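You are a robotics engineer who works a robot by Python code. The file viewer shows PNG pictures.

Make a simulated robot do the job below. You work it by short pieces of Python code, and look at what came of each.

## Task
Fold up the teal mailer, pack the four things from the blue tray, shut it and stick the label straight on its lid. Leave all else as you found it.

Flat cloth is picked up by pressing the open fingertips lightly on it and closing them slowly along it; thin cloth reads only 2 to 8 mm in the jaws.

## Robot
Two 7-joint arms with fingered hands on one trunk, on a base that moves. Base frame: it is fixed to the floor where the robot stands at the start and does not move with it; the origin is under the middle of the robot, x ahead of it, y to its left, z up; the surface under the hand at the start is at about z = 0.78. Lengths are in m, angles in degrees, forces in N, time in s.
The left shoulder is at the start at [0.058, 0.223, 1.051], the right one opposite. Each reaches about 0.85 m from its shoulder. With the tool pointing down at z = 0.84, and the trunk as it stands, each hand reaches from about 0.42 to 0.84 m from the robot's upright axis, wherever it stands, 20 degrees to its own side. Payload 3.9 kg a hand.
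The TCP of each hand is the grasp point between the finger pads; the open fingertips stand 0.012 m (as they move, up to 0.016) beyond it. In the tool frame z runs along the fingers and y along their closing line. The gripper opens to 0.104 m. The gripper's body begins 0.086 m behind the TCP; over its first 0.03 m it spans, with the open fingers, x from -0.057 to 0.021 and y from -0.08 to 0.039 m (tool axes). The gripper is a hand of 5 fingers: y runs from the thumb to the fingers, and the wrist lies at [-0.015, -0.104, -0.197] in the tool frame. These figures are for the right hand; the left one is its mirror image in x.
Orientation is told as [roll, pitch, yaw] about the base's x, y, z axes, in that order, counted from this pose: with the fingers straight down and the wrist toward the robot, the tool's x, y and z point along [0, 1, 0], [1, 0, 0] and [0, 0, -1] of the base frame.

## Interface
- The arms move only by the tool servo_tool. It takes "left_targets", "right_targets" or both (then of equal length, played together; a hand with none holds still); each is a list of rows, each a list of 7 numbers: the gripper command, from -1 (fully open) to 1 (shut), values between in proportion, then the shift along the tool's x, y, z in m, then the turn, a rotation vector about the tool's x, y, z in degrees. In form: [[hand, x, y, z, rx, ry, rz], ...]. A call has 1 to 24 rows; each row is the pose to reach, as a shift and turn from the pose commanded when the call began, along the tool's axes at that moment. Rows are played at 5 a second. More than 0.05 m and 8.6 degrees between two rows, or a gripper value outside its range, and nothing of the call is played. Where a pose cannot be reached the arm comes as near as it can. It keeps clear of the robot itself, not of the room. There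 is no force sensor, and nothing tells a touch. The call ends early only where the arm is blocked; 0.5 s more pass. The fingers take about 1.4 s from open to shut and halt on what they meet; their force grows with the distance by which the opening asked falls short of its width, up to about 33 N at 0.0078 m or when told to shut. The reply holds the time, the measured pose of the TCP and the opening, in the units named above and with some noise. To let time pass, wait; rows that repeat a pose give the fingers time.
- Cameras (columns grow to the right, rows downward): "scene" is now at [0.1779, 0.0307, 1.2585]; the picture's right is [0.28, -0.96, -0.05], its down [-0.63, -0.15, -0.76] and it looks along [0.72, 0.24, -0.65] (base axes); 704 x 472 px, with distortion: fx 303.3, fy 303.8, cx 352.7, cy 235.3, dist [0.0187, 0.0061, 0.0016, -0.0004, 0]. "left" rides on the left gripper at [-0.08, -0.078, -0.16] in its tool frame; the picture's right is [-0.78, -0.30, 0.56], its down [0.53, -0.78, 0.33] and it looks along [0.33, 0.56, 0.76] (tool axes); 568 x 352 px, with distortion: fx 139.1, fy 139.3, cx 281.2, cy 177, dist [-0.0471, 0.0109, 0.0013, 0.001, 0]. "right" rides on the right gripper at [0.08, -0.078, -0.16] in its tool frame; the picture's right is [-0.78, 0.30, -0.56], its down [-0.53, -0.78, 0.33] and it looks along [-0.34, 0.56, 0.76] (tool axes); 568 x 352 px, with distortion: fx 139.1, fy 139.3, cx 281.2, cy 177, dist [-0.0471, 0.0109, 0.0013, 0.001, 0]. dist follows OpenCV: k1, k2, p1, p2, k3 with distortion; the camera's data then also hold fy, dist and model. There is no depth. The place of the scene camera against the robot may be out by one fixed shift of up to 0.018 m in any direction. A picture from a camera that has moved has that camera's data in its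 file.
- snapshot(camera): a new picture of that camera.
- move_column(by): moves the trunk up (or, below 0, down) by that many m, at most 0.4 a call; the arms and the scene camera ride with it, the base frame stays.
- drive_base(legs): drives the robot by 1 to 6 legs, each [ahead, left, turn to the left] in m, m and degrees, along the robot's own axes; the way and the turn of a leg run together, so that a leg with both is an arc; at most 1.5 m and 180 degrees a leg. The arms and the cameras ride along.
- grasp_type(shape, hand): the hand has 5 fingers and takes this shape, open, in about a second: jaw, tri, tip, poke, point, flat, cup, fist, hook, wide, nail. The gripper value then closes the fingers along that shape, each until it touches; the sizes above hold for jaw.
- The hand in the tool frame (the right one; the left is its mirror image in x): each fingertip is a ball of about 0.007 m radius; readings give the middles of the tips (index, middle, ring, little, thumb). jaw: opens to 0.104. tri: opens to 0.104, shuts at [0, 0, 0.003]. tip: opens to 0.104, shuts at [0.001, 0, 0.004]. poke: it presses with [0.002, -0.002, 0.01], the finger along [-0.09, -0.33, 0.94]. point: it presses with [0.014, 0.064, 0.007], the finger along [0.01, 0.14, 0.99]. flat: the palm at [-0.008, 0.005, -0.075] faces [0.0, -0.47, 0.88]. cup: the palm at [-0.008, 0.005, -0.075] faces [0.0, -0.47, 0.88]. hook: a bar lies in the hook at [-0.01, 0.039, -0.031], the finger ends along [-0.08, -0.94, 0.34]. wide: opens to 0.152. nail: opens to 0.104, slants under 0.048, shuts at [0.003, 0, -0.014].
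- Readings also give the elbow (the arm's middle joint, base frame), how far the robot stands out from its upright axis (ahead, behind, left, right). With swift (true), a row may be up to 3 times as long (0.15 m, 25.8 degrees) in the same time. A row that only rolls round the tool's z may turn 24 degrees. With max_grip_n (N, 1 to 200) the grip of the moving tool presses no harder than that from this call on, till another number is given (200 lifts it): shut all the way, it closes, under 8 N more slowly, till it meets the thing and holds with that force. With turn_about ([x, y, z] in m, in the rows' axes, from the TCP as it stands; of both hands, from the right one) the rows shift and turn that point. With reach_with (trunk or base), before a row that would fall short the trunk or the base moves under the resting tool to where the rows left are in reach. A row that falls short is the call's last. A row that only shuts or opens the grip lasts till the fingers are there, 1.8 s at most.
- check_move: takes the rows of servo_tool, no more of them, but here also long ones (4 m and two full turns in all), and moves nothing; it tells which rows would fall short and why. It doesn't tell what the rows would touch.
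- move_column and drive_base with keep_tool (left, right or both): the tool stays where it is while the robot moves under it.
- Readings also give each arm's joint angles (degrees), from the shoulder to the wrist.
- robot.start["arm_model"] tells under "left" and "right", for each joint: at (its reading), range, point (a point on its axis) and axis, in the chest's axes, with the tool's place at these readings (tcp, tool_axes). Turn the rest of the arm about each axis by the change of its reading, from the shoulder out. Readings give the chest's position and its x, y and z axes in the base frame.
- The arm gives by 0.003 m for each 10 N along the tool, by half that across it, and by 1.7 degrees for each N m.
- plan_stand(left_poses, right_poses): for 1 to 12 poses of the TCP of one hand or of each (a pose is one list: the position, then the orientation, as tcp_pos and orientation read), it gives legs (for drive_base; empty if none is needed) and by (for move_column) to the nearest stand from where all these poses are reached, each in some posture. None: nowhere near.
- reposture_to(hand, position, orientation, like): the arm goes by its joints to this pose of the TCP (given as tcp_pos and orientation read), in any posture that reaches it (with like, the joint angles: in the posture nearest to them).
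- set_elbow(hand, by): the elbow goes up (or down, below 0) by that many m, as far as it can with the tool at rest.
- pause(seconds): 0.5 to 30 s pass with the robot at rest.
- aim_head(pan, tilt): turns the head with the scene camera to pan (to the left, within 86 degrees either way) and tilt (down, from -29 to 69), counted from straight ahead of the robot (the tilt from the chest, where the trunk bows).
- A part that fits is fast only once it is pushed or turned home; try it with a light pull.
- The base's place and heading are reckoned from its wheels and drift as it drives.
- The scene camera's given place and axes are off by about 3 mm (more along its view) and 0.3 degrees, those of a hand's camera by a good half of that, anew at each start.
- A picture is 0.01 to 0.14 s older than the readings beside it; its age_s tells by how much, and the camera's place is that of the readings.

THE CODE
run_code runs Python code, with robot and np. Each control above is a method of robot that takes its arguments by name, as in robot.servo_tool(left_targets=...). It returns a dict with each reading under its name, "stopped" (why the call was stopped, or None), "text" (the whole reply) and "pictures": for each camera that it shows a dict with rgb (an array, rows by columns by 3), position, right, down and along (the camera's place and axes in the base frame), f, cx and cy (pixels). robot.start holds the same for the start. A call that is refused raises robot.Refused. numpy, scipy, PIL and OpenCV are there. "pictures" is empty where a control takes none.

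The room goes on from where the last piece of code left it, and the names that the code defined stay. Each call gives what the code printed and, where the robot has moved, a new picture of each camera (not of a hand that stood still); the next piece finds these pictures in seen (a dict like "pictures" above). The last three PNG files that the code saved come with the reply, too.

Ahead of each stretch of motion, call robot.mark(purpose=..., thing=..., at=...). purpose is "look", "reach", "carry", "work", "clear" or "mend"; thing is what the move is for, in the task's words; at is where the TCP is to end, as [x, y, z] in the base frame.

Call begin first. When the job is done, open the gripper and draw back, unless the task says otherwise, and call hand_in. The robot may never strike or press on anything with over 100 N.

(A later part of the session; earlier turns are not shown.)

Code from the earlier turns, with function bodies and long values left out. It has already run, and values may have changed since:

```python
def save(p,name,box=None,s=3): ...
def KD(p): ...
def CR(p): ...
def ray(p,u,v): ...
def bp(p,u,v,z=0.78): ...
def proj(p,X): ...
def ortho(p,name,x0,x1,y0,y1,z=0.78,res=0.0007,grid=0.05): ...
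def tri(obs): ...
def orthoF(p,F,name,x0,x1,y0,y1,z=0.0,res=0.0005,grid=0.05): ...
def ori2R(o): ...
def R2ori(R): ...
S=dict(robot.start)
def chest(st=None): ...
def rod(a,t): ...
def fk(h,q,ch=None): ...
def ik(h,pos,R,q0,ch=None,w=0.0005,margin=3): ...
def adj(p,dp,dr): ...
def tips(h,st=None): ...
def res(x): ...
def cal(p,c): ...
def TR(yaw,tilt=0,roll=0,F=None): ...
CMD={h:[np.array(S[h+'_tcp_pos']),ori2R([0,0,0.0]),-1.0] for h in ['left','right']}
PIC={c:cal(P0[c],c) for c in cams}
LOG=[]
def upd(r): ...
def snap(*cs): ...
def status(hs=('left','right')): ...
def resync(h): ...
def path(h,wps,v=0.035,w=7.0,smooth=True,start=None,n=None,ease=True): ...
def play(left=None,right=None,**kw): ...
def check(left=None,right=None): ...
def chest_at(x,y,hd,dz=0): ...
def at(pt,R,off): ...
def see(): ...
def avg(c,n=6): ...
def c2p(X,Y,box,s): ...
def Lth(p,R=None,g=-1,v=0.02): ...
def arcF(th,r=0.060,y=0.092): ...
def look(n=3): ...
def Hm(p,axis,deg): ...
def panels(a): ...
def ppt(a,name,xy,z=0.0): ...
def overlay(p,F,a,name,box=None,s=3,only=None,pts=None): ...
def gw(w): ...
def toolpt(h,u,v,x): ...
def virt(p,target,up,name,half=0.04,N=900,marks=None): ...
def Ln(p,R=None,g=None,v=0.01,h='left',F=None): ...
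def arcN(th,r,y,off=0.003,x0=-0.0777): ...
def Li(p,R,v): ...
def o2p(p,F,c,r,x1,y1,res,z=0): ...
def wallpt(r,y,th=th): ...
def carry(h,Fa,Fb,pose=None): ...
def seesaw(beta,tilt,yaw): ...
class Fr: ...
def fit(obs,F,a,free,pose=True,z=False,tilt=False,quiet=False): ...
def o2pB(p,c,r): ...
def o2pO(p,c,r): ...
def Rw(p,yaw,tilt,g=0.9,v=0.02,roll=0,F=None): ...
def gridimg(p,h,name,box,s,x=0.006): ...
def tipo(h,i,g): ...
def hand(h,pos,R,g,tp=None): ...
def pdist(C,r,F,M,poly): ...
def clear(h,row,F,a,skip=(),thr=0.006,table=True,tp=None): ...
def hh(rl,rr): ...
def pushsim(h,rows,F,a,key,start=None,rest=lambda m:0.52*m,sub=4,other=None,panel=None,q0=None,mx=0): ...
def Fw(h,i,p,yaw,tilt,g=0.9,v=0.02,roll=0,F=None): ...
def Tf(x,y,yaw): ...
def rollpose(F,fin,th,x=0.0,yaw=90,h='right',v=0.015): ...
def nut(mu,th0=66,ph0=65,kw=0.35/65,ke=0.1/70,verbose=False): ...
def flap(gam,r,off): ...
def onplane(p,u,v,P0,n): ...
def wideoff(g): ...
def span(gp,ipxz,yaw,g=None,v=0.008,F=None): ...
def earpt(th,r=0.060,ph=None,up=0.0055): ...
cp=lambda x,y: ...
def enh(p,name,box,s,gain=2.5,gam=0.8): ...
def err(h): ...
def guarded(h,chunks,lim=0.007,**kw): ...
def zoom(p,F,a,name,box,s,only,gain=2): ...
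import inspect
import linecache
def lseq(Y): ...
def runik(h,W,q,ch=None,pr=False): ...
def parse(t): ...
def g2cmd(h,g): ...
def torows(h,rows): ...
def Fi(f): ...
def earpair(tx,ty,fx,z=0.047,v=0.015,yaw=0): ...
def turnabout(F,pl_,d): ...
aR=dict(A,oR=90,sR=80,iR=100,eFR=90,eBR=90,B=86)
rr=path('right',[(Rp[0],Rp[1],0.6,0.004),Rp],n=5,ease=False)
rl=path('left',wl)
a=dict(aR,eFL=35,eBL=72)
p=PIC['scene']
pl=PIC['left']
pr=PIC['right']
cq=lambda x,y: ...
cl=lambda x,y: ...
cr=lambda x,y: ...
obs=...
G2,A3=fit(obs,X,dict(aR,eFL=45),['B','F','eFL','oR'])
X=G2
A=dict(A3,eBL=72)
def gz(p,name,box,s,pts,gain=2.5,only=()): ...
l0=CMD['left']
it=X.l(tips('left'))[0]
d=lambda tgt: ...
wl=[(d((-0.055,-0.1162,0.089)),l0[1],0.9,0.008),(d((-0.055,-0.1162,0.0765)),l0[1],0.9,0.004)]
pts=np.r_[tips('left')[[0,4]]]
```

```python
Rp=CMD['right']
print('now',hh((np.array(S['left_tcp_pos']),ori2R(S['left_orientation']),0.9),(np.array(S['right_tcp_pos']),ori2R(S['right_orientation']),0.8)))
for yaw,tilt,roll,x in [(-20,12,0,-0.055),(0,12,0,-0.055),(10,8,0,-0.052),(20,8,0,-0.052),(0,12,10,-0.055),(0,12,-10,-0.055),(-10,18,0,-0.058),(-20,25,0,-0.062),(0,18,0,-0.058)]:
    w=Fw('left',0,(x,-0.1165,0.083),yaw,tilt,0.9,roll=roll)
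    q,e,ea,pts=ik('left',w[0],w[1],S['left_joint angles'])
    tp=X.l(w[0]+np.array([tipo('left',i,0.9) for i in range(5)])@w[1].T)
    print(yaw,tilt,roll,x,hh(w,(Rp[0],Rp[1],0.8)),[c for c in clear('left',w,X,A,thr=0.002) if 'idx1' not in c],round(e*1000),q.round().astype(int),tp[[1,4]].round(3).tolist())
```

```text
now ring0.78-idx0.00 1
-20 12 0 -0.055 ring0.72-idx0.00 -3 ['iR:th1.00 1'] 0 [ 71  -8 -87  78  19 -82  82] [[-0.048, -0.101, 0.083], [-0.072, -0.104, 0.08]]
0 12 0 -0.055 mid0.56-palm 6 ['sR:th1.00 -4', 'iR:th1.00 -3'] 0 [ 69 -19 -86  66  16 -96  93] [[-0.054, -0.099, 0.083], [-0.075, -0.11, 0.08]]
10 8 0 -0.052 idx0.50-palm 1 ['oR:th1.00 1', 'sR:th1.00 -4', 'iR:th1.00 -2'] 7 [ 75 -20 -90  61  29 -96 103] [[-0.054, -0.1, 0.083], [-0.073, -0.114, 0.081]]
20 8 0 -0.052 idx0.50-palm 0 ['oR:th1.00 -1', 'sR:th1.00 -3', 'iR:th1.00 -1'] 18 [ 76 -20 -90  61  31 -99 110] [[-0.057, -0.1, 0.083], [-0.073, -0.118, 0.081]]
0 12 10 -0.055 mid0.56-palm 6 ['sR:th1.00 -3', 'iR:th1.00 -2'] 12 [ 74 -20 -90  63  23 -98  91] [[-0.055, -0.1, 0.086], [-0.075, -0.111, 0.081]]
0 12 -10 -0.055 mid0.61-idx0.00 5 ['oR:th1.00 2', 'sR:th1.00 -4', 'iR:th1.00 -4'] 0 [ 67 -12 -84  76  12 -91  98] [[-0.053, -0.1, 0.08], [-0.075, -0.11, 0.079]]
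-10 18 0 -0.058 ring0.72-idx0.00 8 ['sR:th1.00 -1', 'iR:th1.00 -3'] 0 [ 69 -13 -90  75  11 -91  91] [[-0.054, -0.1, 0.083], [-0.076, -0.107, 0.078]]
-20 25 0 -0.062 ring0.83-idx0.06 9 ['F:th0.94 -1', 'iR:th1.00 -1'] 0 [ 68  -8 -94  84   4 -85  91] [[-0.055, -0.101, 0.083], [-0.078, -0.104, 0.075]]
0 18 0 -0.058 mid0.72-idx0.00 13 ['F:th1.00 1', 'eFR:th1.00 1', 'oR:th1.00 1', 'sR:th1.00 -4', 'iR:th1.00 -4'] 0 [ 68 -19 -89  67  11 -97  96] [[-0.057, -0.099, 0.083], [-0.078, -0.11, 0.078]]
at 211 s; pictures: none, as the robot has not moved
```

```python
w2=Fw('left',0,(-0.050,-0.1163,0.0765),-10,8,-0.1,v=0.004)
w1=Fw('left',0,(-0.050,-0.1163,0.090),-10,8,-0.1,v=0.008)
w0=Fw('left',0,(-0.057,-0.116,0.097),-16,10,0.75,v=0.01)
rl=path('left',[w0,w1]); rl2=path('left',[w2],start=rl[-1],n=4)
for r in rl+rl2: print(hh(r,(Rp[0],Rp[1],0.8)),clear('left',r,X,A,thr=0.004))
r=check(left=rl+rl2)
ok=all(float(hh(r,(Rp[0],Rp[1],0.8)).split()[-1])>6 for r in rl2)
if ok:
    robot.mark(purpose='mend',thing='teal mailer: press the right tabs into their slots',at=w2[0].tolist())
    play(left=rl); print(X.l(tips('left')).round(4)); status()
    look(6); P0=dict(PIC)
    pts=np.r_[tips('left')[[0,4]]]
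    gz(PIC['left'],'b.png',(255,155,335,235),12,pts,only=['sR'])
    gz(PIC['right'],'c.png',(230,125,310,195),14,pts,only=['sR'])
```

```text
ring0.67-idx0.00 -5 ['eFR:idx1.00 3', 'oR:idx1.00 0', 'sR:idx1.00 -2', 'iR:th1.00 -0']
ring0.78-idx0.00 -1 []
ring0.83-idx0.00 2 []
ring0.83-idx0.00 2 []
ring0.83-idx0.00 2 []
ring0.83-idx0.00 2 []
ring0.83-idx0.06 3 ['sR:idx1.00 4']
ring0.83-idx0.11 3 ['oR:idx1.00 2', 'sR:idx1.00 -1', 'iR:idx1.00 1']
ring0.83-idx0.17 4 ['eFR:idx1.00 0', 'oR:idx1.00 -2', 'sR:idx1.00 -5', 'iR:idx1.00 -3']
ring0.83-idx0.17 4 ['eFR:idx1.00 -2', 'oR:idx1.00 -4', 'sR:idx1.00 -7', 'iR:idx1.00 -5']
every row is in reach
left fingertips at the last pose, as now bent (base frame): [[0.548, -0.131, 0.855], [0.542, -0.115, 0.854], [0.537, -0.1, 0.858], [0.533, -0.084, 0.871], [0.526, -0.132, 0.853]]
at 211 s; pictures: scene
```

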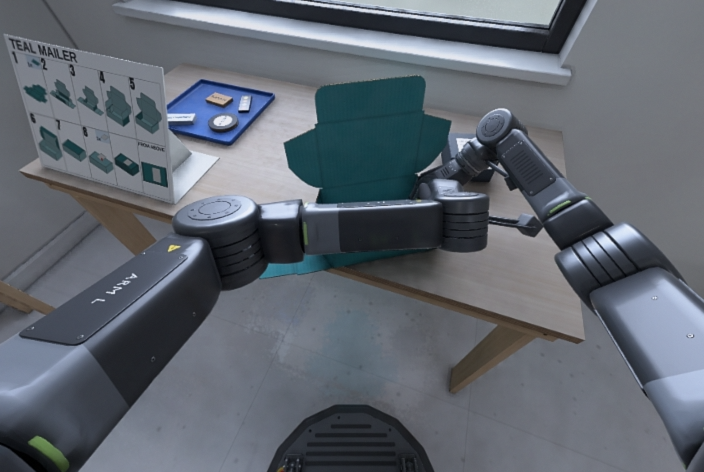

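```python
w2=Fw('left',0,(-0.061,-0.1163,0.0765),-8,8,-0.1,v=0.004)
w1=Fw('left',0,(-0.061,-0.1163,0.091),-8,8,-0.1,v=0.008)
w0=Fw('left',0,(-0.061,-0.116,0.098),-15,10,0.8,v=0.014)
rl=path('left',[w0,w1]); rl2=path('left',[w2],start=rl[-1],n=4)
for r in rl+rl2: print(hh(r,(Rp[0],Rp[1],0.8)),clear('left',r,X,A,thr=0.004))
ok=all(float(hh(r,(Rp[0],Rp[1],0.8)).split()[-1])>8 for r in rl2)
if ok:
    robot.mark(purpose='mend',thing='teal mailer: press the right tabs into their slots',at=w2[0].tolist())
    play(left=rl); print(X.l(tips('left')).round(4)); status()
    look(6); P0=dict(PIC)
    pts=np.r_[tips('left')[[0,4]]]
    gz(PIC['left'],'b.png',(255,155,335,235),12,pts,only=['sR'])
    gz(PIC['right'],'c.png',(230,125,310,195),14,pts,only=['sR'])
```

```text
ring0.72-idx0.00 -3 ['oR:idx1.00 2', 'sR:idx1.00 -0', 'iR:th1.00 0']
ring0.83-idx0.00 5 []
ring0.83-idx0.00 8 []
ring0.83-idx0.00 10 []
ring0.83-idx0.00 13 []
ring0.83-idx0.00 14 []
ring0.83-idx0.00 14 []
ring0.83-idx0.06 14 ['oR:idx1.00 3', 'sR:idx1.00 -0', 'iR:idx1.00 1']
ring0.83-idx0.11 15 ['eFR:idx1.00 1', 'oR:idx1.00 -2', 'sR:idx1.00 -5', 'iR:idx1.00 -3']
ring0.83-idx0.17 15 ['eFR:idx1.00 -1', 'oR:idx1.00 -4', 'sR:idx1.00 -7', 'iR:idx1.00 -5']
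[[-0.0632 -0.1147  0.0893]
 [-0.0604 -0.0978  0.0888]
 [-0.0572 -0.0813  0.0934]
 [-0.0567 -0.0667  0.1058]
 [-0.1318 -0.0989  0.0804]]
left B [-0.1328 -0.1888  0.0908] ori [-0.1, -7.7, 20.3] err [-1.9  0.6 -1. ] 0.4 deg w 0.0539 wide q [70.4, -14.2, -85.8, 76.9, 21.5, -95.8, 90.2]
right B [-0.0453 -0.1862  0.0308] ori [0.0, -1.1, 118.1] err [ 0.2 -0.6 -0.5] 0.1 deg w 0.0124 jaw q [61.2, 22.5, -43.5, 49.1, 85.0, -91.6, -87.9]
t 212.8 stopped None chest [0.0142, -0.0874, 1.1593]
at 213 s; pictures: scene, left, b.png, c.png
```

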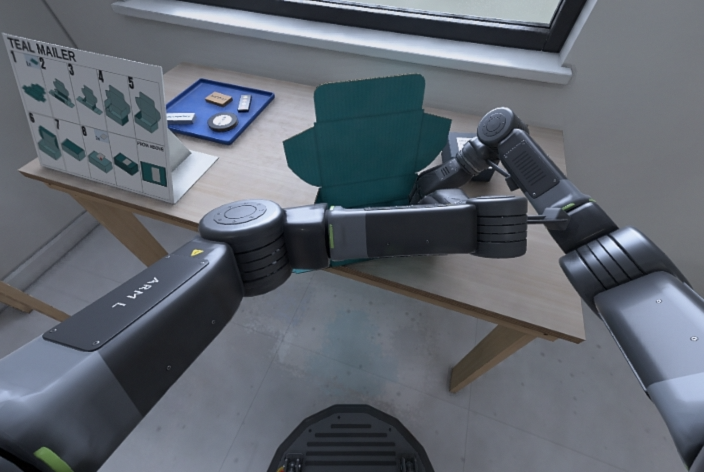

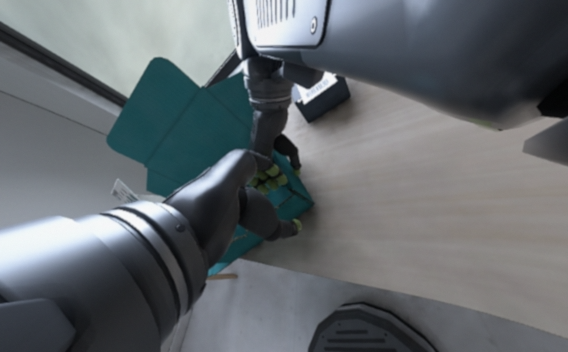

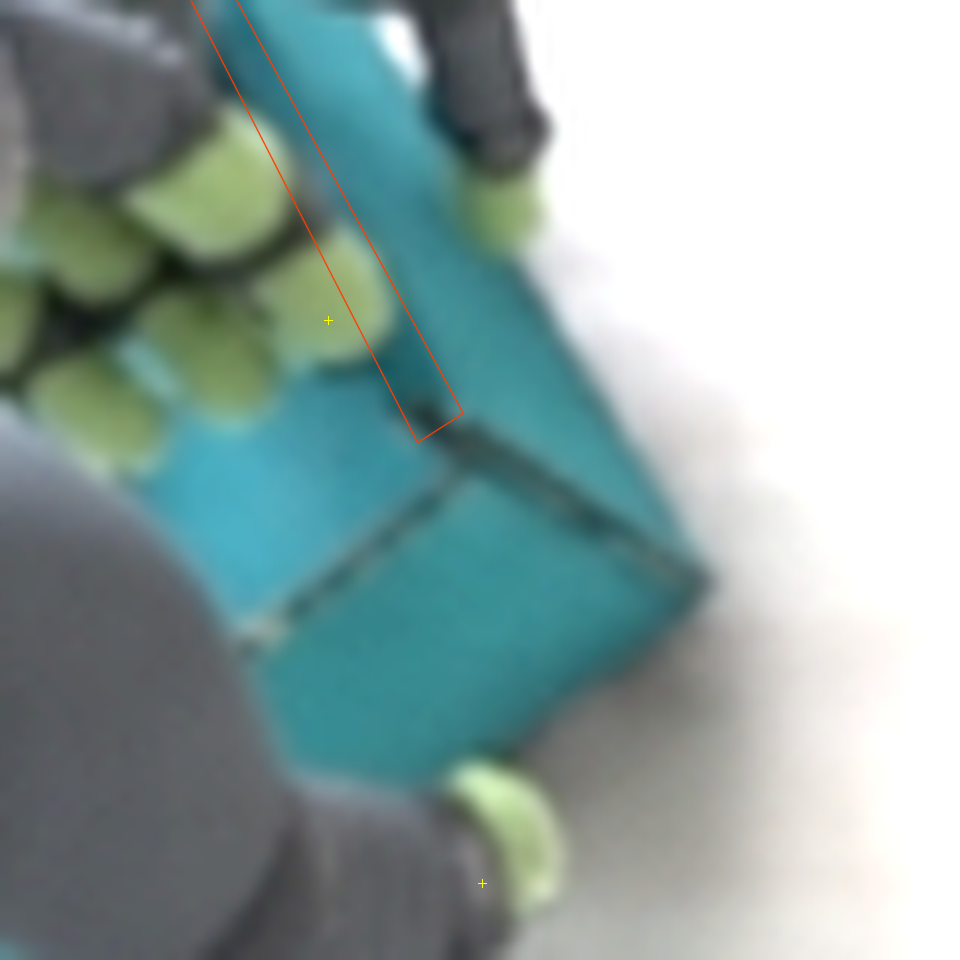

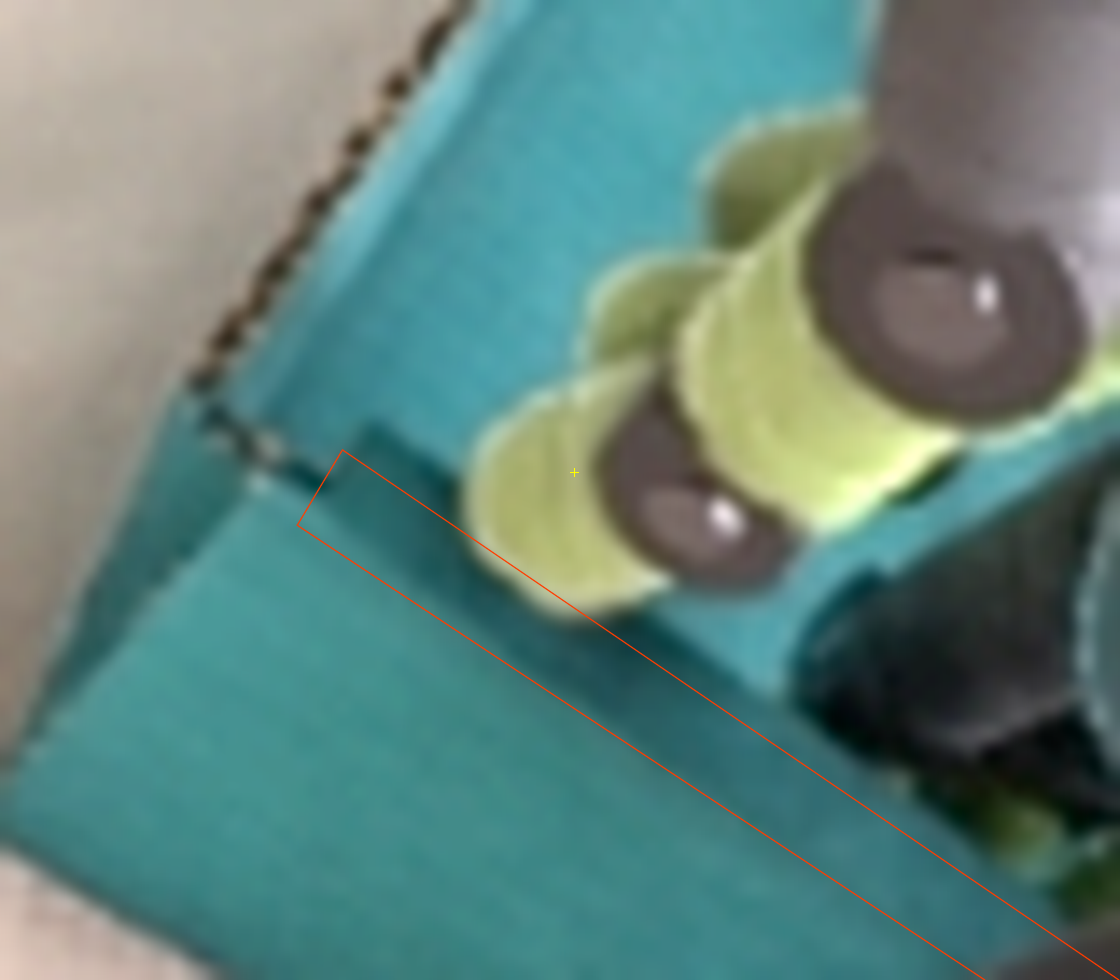

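```python
w2=(CMD['left'][0]+X.R@np.array([0.001,0.0003,-0.014]),CMD['left'][1],CMD['left'][2],0.004)
robot.mark(purpose='work',thing='teal mailer: press the right tabs into their slots',at=w2[0].tolist())
play(left=path('left',[w2],n=4)); print(X.l(tips('left')).round(4),X.l(tips('right')).round(4)); status()
print([l for l in LOG[-1].split('\n') if not l.split(':')[0] in S])
look(6)
pts=np.r_[tips('left')[[0,4]]]
gz(PIC['left'],'b.png',(255,155,335,235),12,pts,only=['sR'])
gz(PIC['right'],'c.png',(230,125,310,195),14,pts,only=['sR'])
overlay(PIC['scene'],X,A,'a.png',(250,60,490,290),4)
```

```text
[[-0.0617 -0.1144  0.0848]
 [-0.0593 -0.0984  0.0844]
 [-0.0562 -0.0818  0.089 ]
 [-0.0551 -0.0677  0.1012]
 [-0.1305 -0.0993  0.0746]] [[-1.450e-02 -1.067e-01  2.490e-02]
 [-1.000e-04 -1.070e-01  2.430e-02]
 [ 1.780e-02 -1.064e-01  2.790e-02]
 [ 3.140e-02 -1.073e-01  3.970e-02]
 [-1.000e-02 -1.286e-01  2.530e-02]]
left B [-0.1316 -0.1891  0.0857] ori [-0.3, -8.9, 20.2] err [-1.4 -0.1  7.9] 1.0 deg w 0.0569 wide q [70.4, -14.2, -87.5, 76.4, 20.9, -94.5, 91.5]
right B [-0.0448 -0.1857  0.03  ] ori [0.0, -1.1, 118.1] err [ 0.6 -0.  -1.3] 0.1 deg w 0.0114 jaw q [61.3, 22.3, -43.5, 48.2, 84.9, -91.5, -88.5]
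t 214.0 stopped None chest [0.0122, -0.0884, 1.1601]
[]
at 214 s; pictures: scene, left, b.png, c.png, a.png
```

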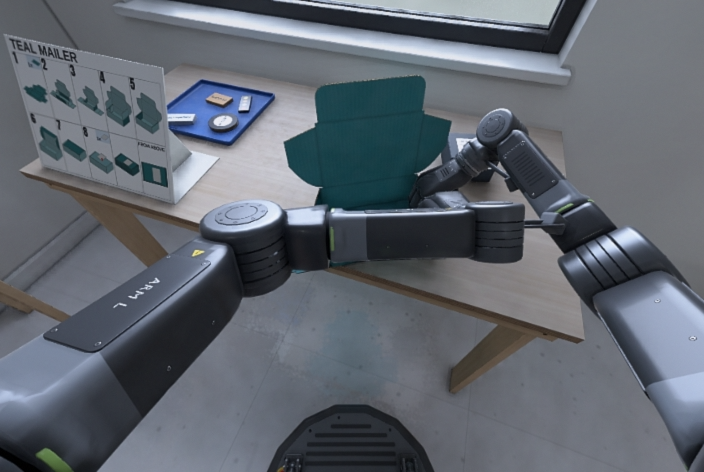

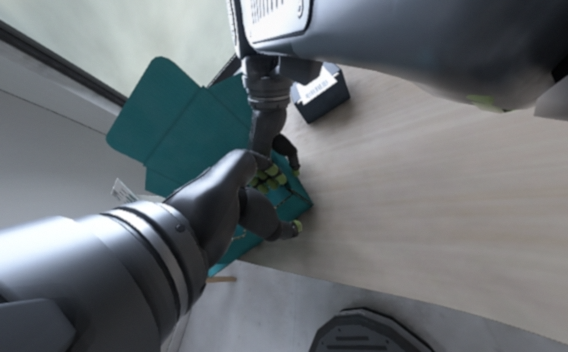

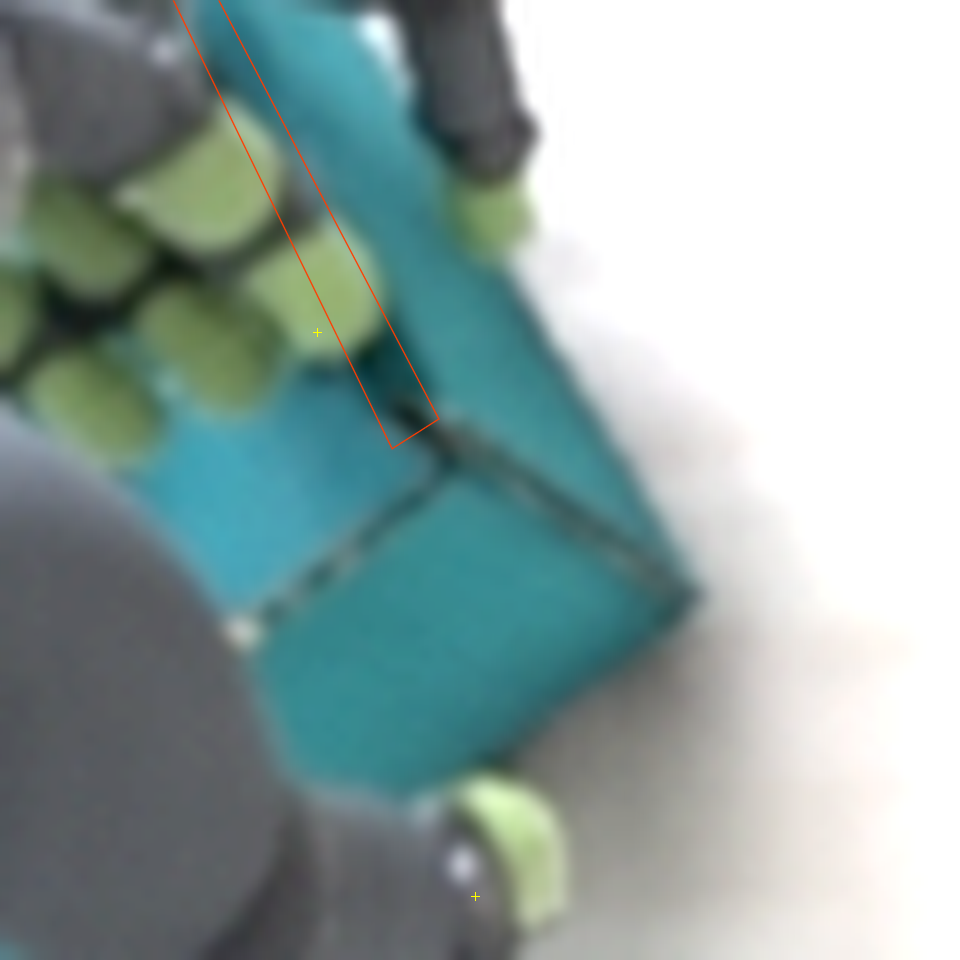

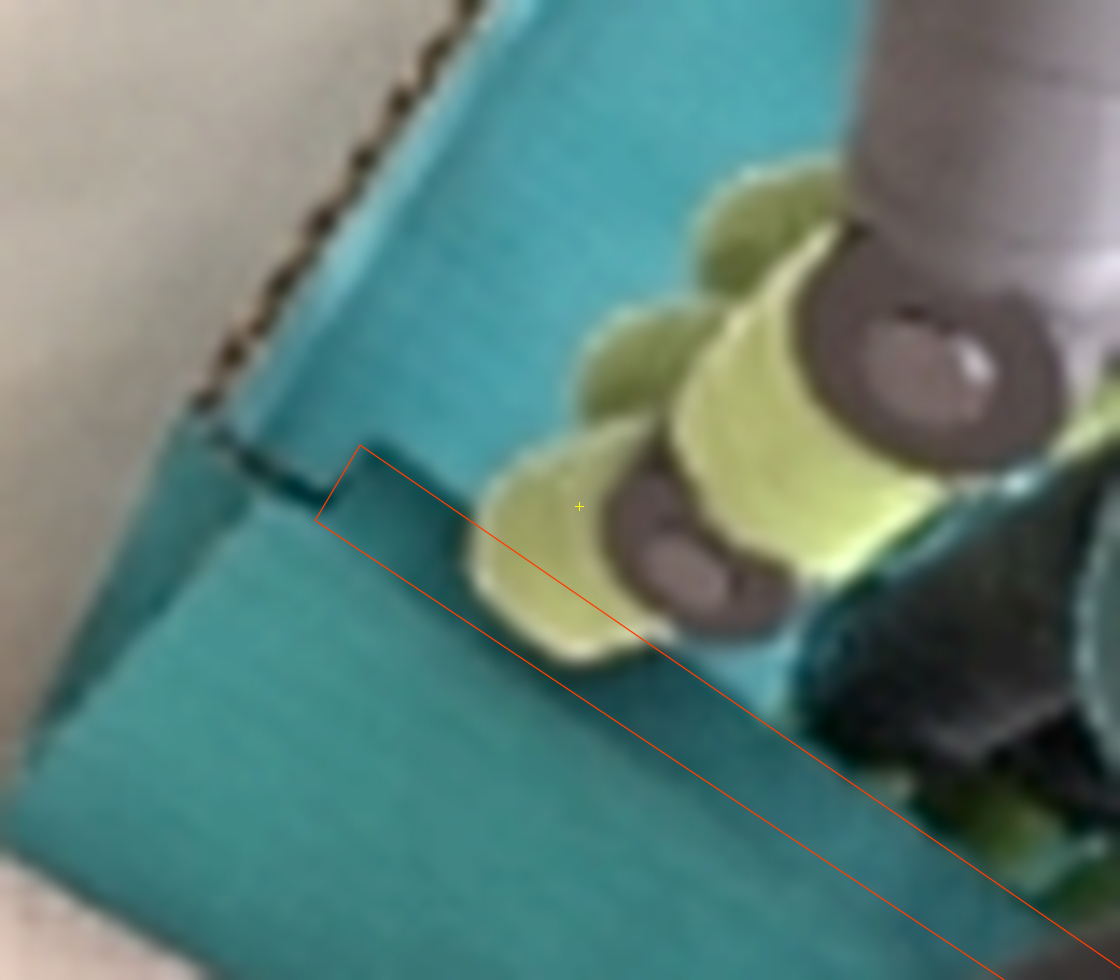

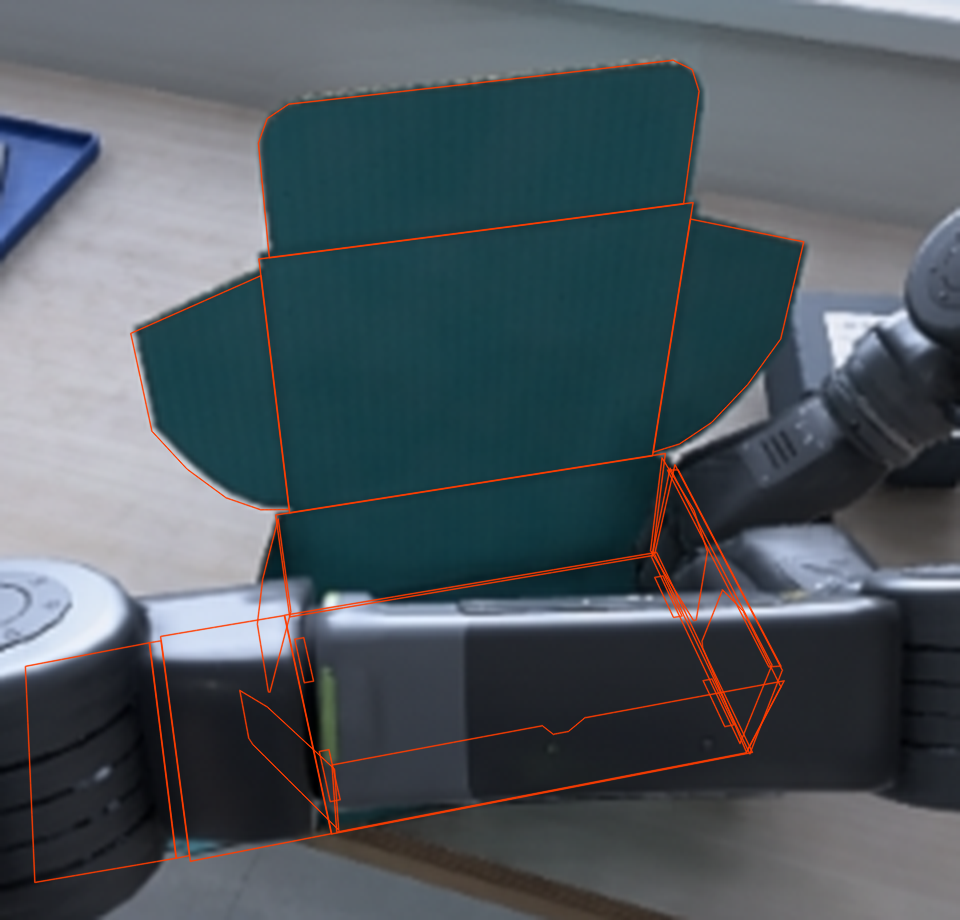

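```python
l0=CMD['left']
wl=[(np.array(S['left_tcp_pos'])+[0,0,0.014],l0[1],-0.15,0.012),earpair(-0.085,0.0,-0.010,0.11,0.045),earpair(-0.060,0.15,0.015,0.104,0.045),earpair(-0.058,0.172,0.017,0.095,0.02)]
rl=path('left',wl); print(len(rl),wl[-1][2])
r0=CMD['right']
rr=path('right',[(r0[0],r0[1],0.25)],n=3,ease=False)
for r in rl: print(X.l(r[0]).round(3),clear('left',r,X,A,thr=0.008),hh(r,rr[-1]))
robot.mark(purpose='reach',thing='teal mailer: left ears',at=rl[-1][0].tolist())
play(left=rl,right=[tuple(r0)]+rr,max_grip_n=200); status(); look(8)
print(X.l(tips('left')).round(3),X.l(tips('right')).round(4))
overlay(PIC['scene'],X,A,'a.png',(250,60,490,290),5)
zoom(PIC['left'],X,A,'b.png',(200,40,568,340),3.2,['F','B','eFL','eBL','iL','dL'],2.5)
zoom(PIC['right'],X,A,'c.png',(210,60,400,260),5,['oR','F','B','eBL','eFL'],2.5)
```

```text
10 -0.1538461538461542
[-0.095 -0.105  0.082] ['eFR:idx1.00 6', 'oR:idx1.00 3', 'sR:idx1.00 -0', 'iR:idx1.00 1'] ring0.83-idx0.11 13
[-0.096 -0.105  0.094] [] ring0.83-idx0.00 13
[-0.082 -0.076  0.102] [] idx0.83-idx0.00 4
[-0.064 -0.035  0.108] [] idx0.83-idx0.00 32
[-0.047  0.006  0.113] [] idx0.83-mid0.00 72
[-0.039  0.05   0.111] [] idx0.72-mid0.00 116
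[-0.032  0.094  0.109] [] idx0.67-mid0.00 160
[-0.024  0.139  0.107] [] cam-idx0.00 199
[-0.021  0.164  0.101] [] cam-idx0.00 212
[-0.021  0.172  0.098] [] cam-idx0.00 216
left B [-0.1189  0.0988  0.1014] ori [-0.1, 0.3, 28.3] err [-0.5  1.5  1.1] 0.4 deg w 0.0587 wide q [74.4, 33.6, -82.9, 113.4, 37.7, -93.0, 89.3]
right B [-0.045  -0.1861  0.0323] ori [0.0, -1.1, 118.1] err [ 0.5 -0.5  1. ] 0.1 deg w 0.0378 jaw q [61.2, 22.6, -43.4, 48.9, 85.1, -91.7, -88.2]
t 217.2 stopped None chest [0.0137, -0.0854, 1.1589]
[[ 0.017  0.168  0.095]
 [ 0.015  0.185  0.095]
 [ 0.018  0.202  0.099]
 [ 0.019  0.216  0.111]
 [-0.057  0.174  0.096]] [[-0.0168 -0.0939  0.0252]
 [ 0.0003 -0.0935  0.0257]
 [ 0.0179 -0.0922  0.0309]
 [ 0.0318 -0.0917  0.0426]
 [-0.0097 -0.1487  0.026 ]]
at 217 s; pictures: scene, right, left, a.png, b.png, c.png
```

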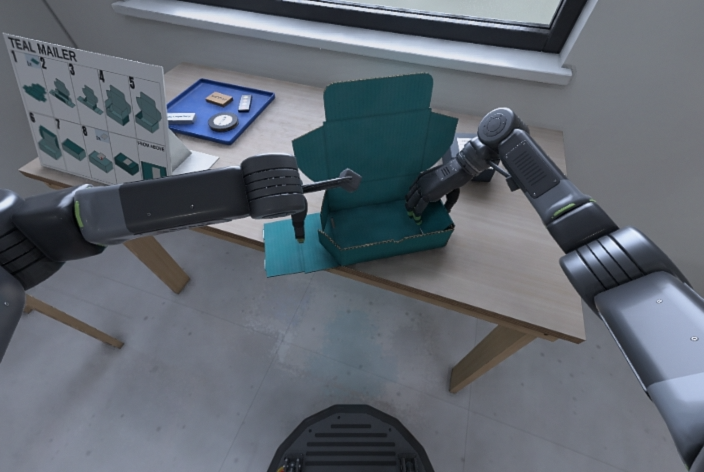

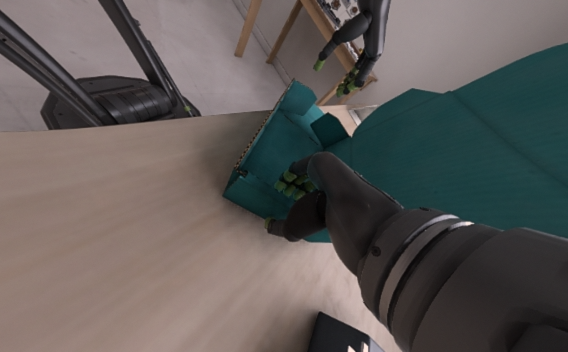

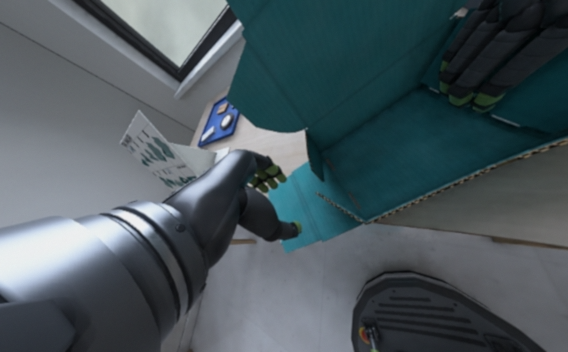

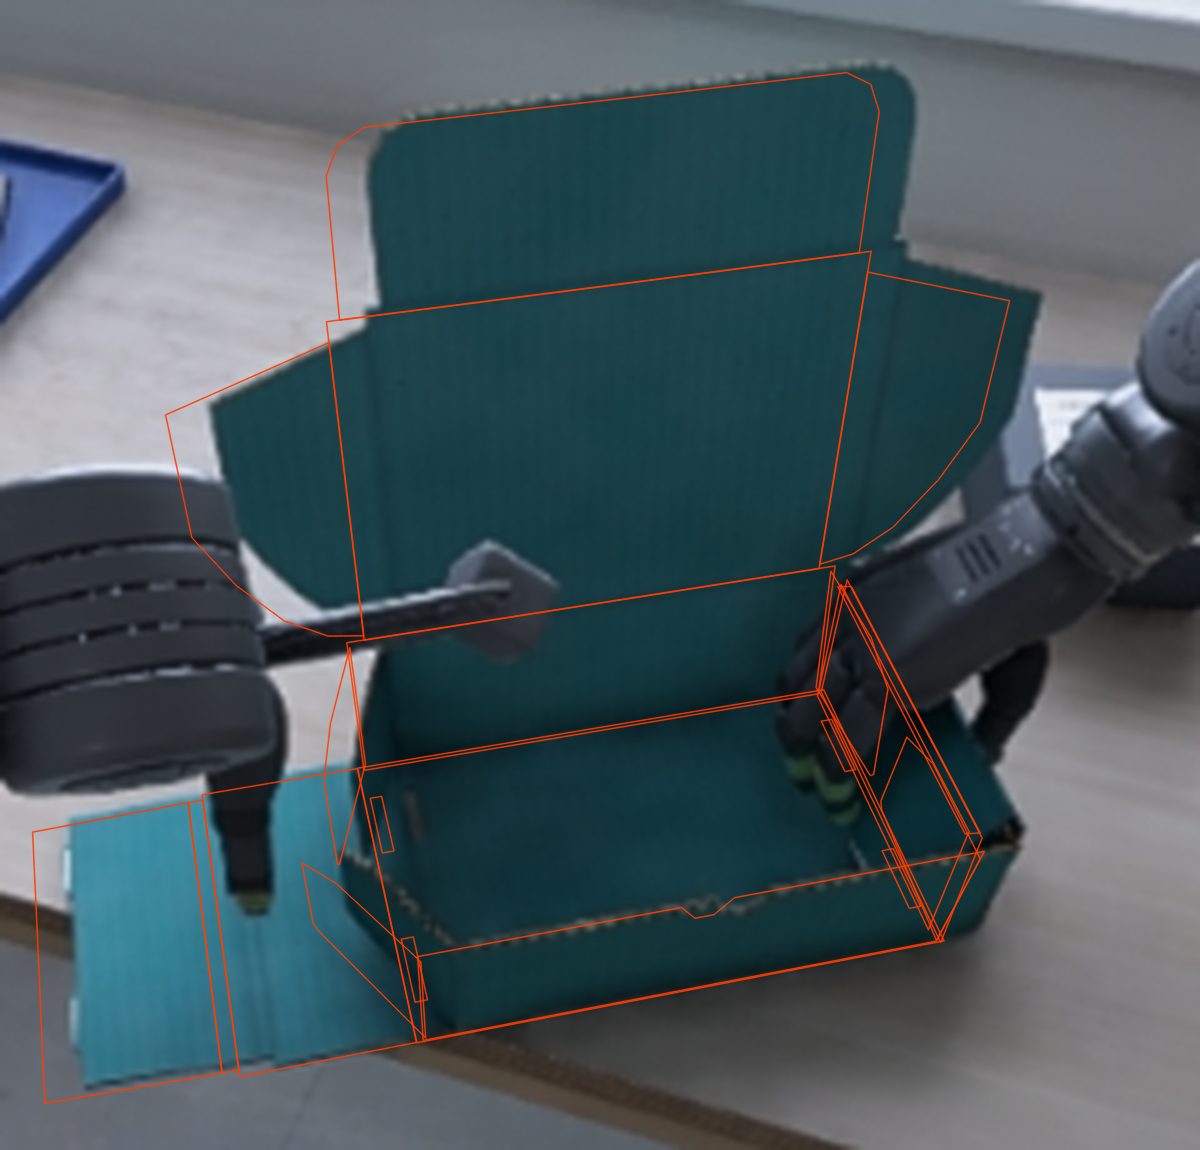

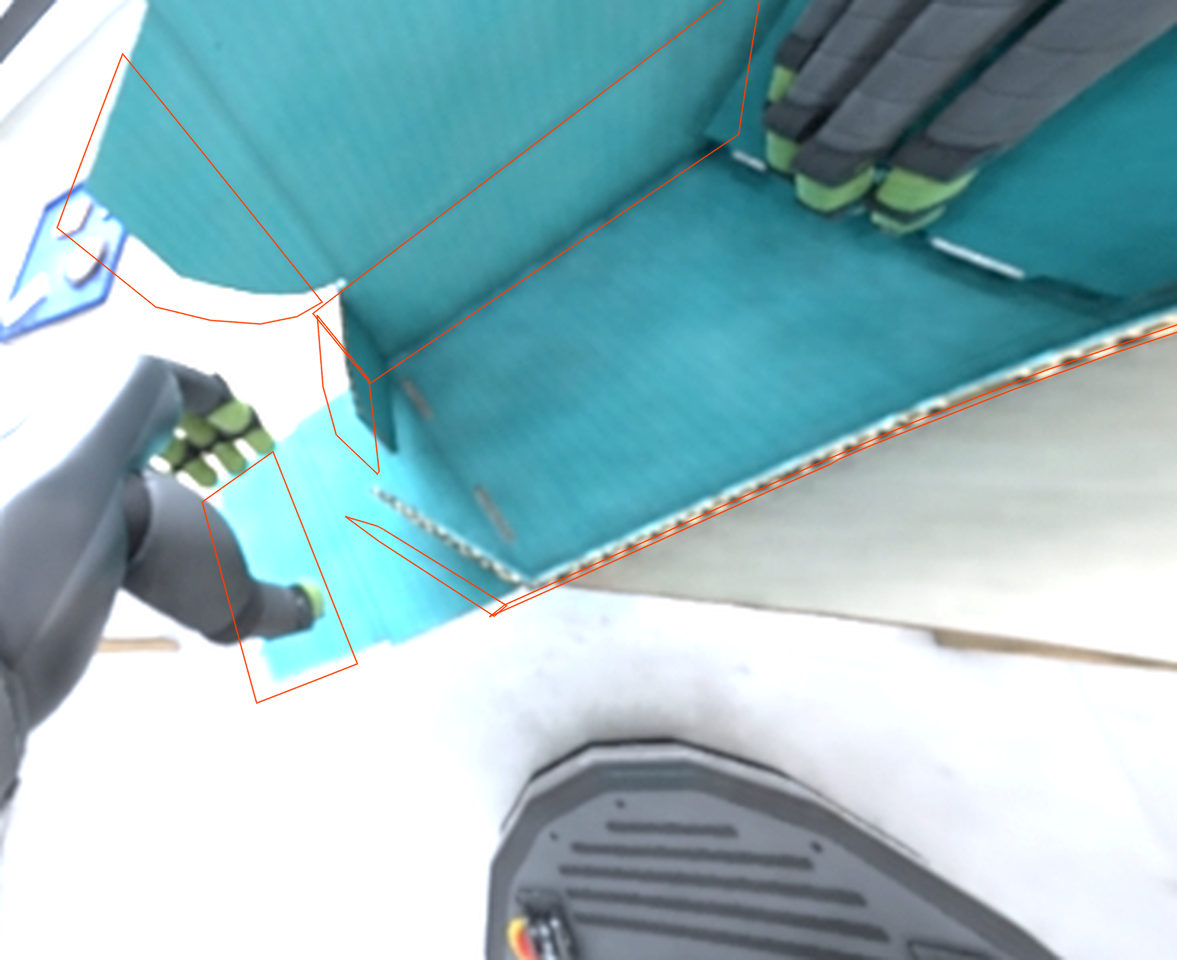

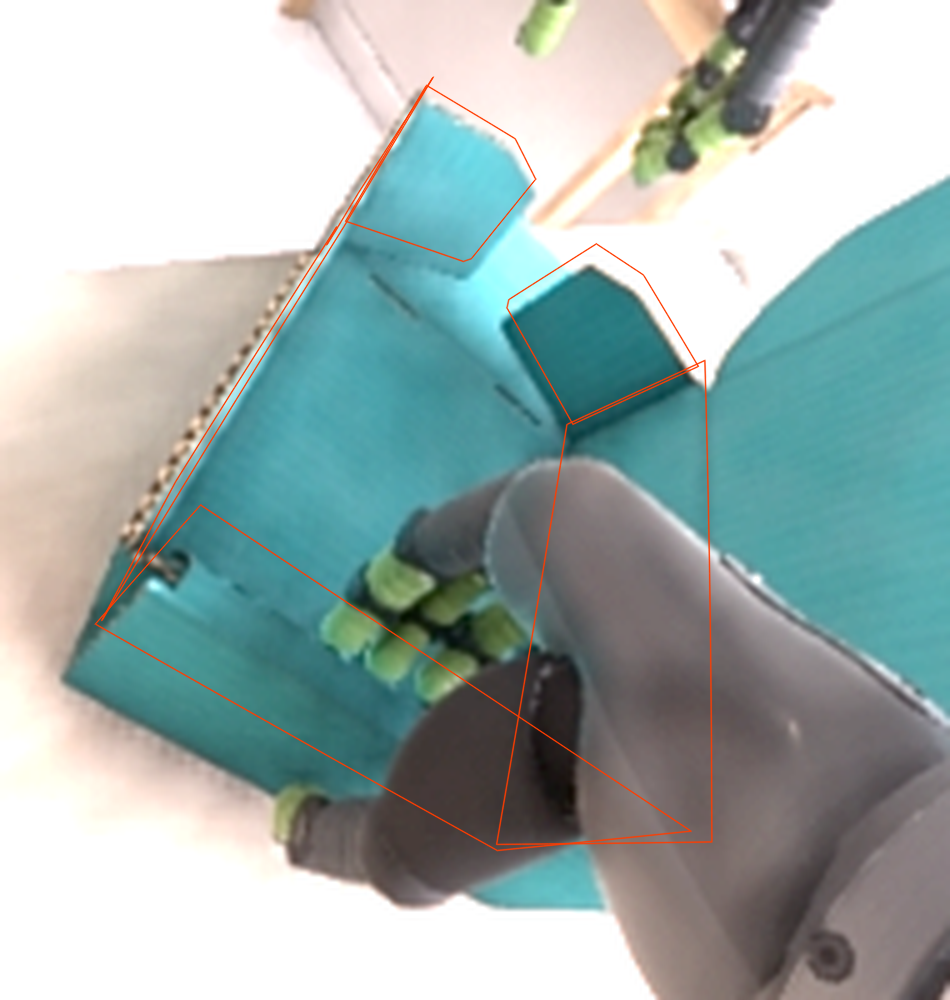

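```python
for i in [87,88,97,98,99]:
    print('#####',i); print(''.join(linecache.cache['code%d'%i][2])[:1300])
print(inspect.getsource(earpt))
p=PIC['scene']; pl=PIC['left']; pr=PIC['right']
cq=lambda x,y:c2p(x,y,(250,60),5); cl=lambda x,y:c2p(x,y,(200,40),3.2); cr=lambda x,y:c2p(x,y,(210,60),5)
obs=[(p,cq(208,405),'dL',(0.279,0.175)),(p,cq(1043,293),'dR',(0.279,-0.175)),(p,cq(908,241),'lid',(0.3085,-0.109)),(p,cq(365,310),'lid',(0.3085,0.109)),(p,cq(978,930),'base',(-0.079,-0.121,-0.003)),(p,cq(738,910),'F',(-0.1435,0.0,-0.0015)),(p,cq(274,1063),'oL',(-0.079,0.1955)),(p,cq(84,1087),'iL',(-0.0735,0.2755)),(p,cq(69,820),'iL',(0.0735,0.2755)),(p,cq(455,945),'F',(-0.1545,0.117,-0.0015)),(p,cq(1020,843),'F',(-0.1545,-0.117,-0.0015)),(p,cq(415,814),'base',(0.042,0.114)),(p,cq(340,853),'eFL',(-0.1355,0.1916)),
(pl,cl(275,681),'iL',(-0.0735,0.2755)),(pl,cl(530,586),'F',(-0.1545,0.117,-0.0015)),(pl,cl(342,286),'B',(0.1545,0.117)),(pl,cl(418,398),'base',(0.042,0.114)),(pl,cl(494,513),'base',(-0.042,0.114)),(pl,cl(397,452),'eBL',(0.0855,0.1916)),(pl,cl(372,489),'eFL',(-0.1355,0.1916)),(pl,cl(978,258),'iR',(-0.04,-0.277)),
(pr,cr(61,680),'base',(-0.079,-0.121,-0.003)),(pr,cr(480,906),'base',(0.079,-0.121,-0.003)),(pr,cr(421,88),'F',(-0.1545,0.117,-0.0015)),(pr,cr(502,322),'eBL',(0.0855,0.1916)),(pr,cr(591,265),'eBL',(0.1355,0.1916)),(pr,cr(463,279),'eFL',(-0.0825,0.1885)),(pr,cr(706,391),'B',(0.1545,0.117)),(pr,cr(122,540),'F',(-0.1545,-0.117,-0.0015)),(pr,cr(143,586),'oR',(-0.079,-0.1955,-0.003))]
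G2,A3=fit(obs,X,dict(A,iR=80),['B','F','lid','eBL','eFL','oR','iR'])
X=G2;A=A3
print(X.l(tips('left')).round(3),X.l(tips('right')).round(4))
```

```text
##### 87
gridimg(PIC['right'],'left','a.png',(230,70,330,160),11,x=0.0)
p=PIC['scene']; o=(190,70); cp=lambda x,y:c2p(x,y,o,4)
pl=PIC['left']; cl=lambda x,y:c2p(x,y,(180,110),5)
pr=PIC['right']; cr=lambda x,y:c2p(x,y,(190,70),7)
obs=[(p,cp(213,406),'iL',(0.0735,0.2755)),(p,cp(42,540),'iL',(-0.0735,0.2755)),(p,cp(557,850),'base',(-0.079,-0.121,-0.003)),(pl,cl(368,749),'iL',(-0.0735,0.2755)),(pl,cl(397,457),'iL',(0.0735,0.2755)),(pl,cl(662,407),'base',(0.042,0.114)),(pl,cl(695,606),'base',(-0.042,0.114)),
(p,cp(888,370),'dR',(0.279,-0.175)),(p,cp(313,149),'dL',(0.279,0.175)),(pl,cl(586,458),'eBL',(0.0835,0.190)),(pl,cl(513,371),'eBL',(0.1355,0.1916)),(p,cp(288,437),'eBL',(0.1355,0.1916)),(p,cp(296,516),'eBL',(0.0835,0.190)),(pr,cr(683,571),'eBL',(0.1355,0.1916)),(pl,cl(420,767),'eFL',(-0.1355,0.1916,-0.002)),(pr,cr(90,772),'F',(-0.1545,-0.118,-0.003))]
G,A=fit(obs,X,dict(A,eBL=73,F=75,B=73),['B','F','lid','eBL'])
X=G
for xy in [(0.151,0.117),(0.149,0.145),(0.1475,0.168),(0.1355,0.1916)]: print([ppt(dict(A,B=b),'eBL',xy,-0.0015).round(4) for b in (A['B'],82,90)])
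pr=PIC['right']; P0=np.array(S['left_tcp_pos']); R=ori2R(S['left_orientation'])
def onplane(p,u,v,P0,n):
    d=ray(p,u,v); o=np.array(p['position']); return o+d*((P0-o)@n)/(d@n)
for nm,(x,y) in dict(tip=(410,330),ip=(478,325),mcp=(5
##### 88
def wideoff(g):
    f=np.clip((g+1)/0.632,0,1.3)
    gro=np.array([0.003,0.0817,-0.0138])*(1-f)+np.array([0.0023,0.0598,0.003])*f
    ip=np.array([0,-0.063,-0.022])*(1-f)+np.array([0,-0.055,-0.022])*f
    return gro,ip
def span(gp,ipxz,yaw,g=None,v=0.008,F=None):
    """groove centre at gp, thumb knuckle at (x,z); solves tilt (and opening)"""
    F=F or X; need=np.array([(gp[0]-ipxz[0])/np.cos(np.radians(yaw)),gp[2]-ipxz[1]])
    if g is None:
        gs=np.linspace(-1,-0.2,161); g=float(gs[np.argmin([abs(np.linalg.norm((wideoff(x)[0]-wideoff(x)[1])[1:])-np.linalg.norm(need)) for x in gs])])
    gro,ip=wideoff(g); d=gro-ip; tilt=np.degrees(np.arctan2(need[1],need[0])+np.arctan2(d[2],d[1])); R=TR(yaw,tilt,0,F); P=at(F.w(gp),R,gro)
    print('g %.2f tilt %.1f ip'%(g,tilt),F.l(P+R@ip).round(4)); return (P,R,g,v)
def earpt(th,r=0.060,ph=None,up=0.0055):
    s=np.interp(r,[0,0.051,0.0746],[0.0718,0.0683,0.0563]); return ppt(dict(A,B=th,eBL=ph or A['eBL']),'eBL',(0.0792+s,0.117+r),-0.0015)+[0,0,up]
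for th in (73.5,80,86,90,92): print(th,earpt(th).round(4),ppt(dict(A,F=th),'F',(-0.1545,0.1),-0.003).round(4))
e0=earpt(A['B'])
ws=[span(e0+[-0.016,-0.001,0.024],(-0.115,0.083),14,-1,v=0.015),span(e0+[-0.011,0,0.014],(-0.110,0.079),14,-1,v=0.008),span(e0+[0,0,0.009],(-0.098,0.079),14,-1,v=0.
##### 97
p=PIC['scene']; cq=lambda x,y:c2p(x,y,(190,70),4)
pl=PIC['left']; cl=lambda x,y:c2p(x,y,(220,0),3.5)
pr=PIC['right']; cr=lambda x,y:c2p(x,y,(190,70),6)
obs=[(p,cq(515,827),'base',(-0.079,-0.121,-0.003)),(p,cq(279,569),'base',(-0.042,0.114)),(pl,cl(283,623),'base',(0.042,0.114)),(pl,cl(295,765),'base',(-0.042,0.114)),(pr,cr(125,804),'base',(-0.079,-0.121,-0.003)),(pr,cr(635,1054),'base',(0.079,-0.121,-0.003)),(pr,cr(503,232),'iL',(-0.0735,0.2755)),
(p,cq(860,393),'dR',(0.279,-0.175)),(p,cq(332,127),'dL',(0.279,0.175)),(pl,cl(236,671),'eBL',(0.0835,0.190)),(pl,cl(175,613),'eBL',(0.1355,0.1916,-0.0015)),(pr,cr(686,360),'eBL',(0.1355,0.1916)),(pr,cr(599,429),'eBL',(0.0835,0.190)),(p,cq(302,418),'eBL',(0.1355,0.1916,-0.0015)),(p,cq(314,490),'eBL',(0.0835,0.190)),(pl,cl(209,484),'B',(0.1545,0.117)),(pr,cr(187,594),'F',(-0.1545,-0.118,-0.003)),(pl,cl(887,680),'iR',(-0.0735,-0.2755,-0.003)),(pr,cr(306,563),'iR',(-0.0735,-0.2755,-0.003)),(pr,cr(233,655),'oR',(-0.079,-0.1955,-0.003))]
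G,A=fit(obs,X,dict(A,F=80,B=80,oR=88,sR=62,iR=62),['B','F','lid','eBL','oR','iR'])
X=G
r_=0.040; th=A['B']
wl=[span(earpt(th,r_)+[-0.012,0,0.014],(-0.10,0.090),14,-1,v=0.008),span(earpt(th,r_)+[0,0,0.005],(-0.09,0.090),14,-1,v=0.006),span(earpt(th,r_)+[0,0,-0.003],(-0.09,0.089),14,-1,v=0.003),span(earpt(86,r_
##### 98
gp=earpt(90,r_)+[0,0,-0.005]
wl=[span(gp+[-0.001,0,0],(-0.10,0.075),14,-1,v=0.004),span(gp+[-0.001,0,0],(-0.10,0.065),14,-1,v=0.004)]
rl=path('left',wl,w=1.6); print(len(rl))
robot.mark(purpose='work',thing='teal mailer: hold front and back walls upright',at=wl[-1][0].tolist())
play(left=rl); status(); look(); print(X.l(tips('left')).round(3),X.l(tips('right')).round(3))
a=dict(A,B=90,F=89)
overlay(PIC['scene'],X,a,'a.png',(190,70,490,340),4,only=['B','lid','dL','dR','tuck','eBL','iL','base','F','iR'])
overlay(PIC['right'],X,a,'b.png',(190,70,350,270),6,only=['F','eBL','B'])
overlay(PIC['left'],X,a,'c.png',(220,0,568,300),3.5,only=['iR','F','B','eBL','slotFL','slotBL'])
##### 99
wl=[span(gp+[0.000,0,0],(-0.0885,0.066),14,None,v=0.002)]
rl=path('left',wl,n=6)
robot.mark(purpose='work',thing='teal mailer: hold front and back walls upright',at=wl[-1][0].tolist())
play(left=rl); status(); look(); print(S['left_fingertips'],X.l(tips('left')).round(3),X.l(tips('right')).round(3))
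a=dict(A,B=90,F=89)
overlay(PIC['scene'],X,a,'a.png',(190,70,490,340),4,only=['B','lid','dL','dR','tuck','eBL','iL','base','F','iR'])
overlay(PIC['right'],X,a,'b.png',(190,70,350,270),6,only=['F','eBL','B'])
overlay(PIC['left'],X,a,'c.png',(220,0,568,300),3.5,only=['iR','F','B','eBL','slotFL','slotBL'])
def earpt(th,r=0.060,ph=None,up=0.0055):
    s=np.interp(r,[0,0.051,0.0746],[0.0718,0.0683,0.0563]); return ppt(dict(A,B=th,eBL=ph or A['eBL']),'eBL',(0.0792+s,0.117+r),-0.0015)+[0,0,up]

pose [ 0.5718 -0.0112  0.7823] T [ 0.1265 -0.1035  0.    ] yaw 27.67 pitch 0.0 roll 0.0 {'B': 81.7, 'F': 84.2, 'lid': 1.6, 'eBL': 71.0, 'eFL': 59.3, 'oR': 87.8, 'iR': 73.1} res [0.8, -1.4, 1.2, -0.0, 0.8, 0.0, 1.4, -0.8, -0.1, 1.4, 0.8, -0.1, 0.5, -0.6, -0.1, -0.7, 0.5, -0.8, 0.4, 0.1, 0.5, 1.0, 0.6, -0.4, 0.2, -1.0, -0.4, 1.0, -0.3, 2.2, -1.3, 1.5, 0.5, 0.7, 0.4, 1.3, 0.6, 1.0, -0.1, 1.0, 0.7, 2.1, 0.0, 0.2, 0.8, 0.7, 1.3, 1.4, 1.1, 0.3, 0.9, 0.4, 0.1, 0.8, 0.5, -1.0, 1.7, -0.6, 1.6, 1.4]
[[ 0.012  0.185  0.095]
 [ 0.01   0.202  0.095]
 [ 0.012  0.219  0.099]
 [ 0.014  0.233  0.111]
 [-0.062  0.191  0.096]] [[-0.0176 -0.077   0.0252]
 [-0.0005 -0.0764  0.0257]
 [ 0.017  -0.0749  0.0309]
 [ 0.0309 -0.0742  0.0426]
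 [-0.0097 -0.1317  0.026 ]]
at 217 s; pictures: none, as the robot has not moved
```

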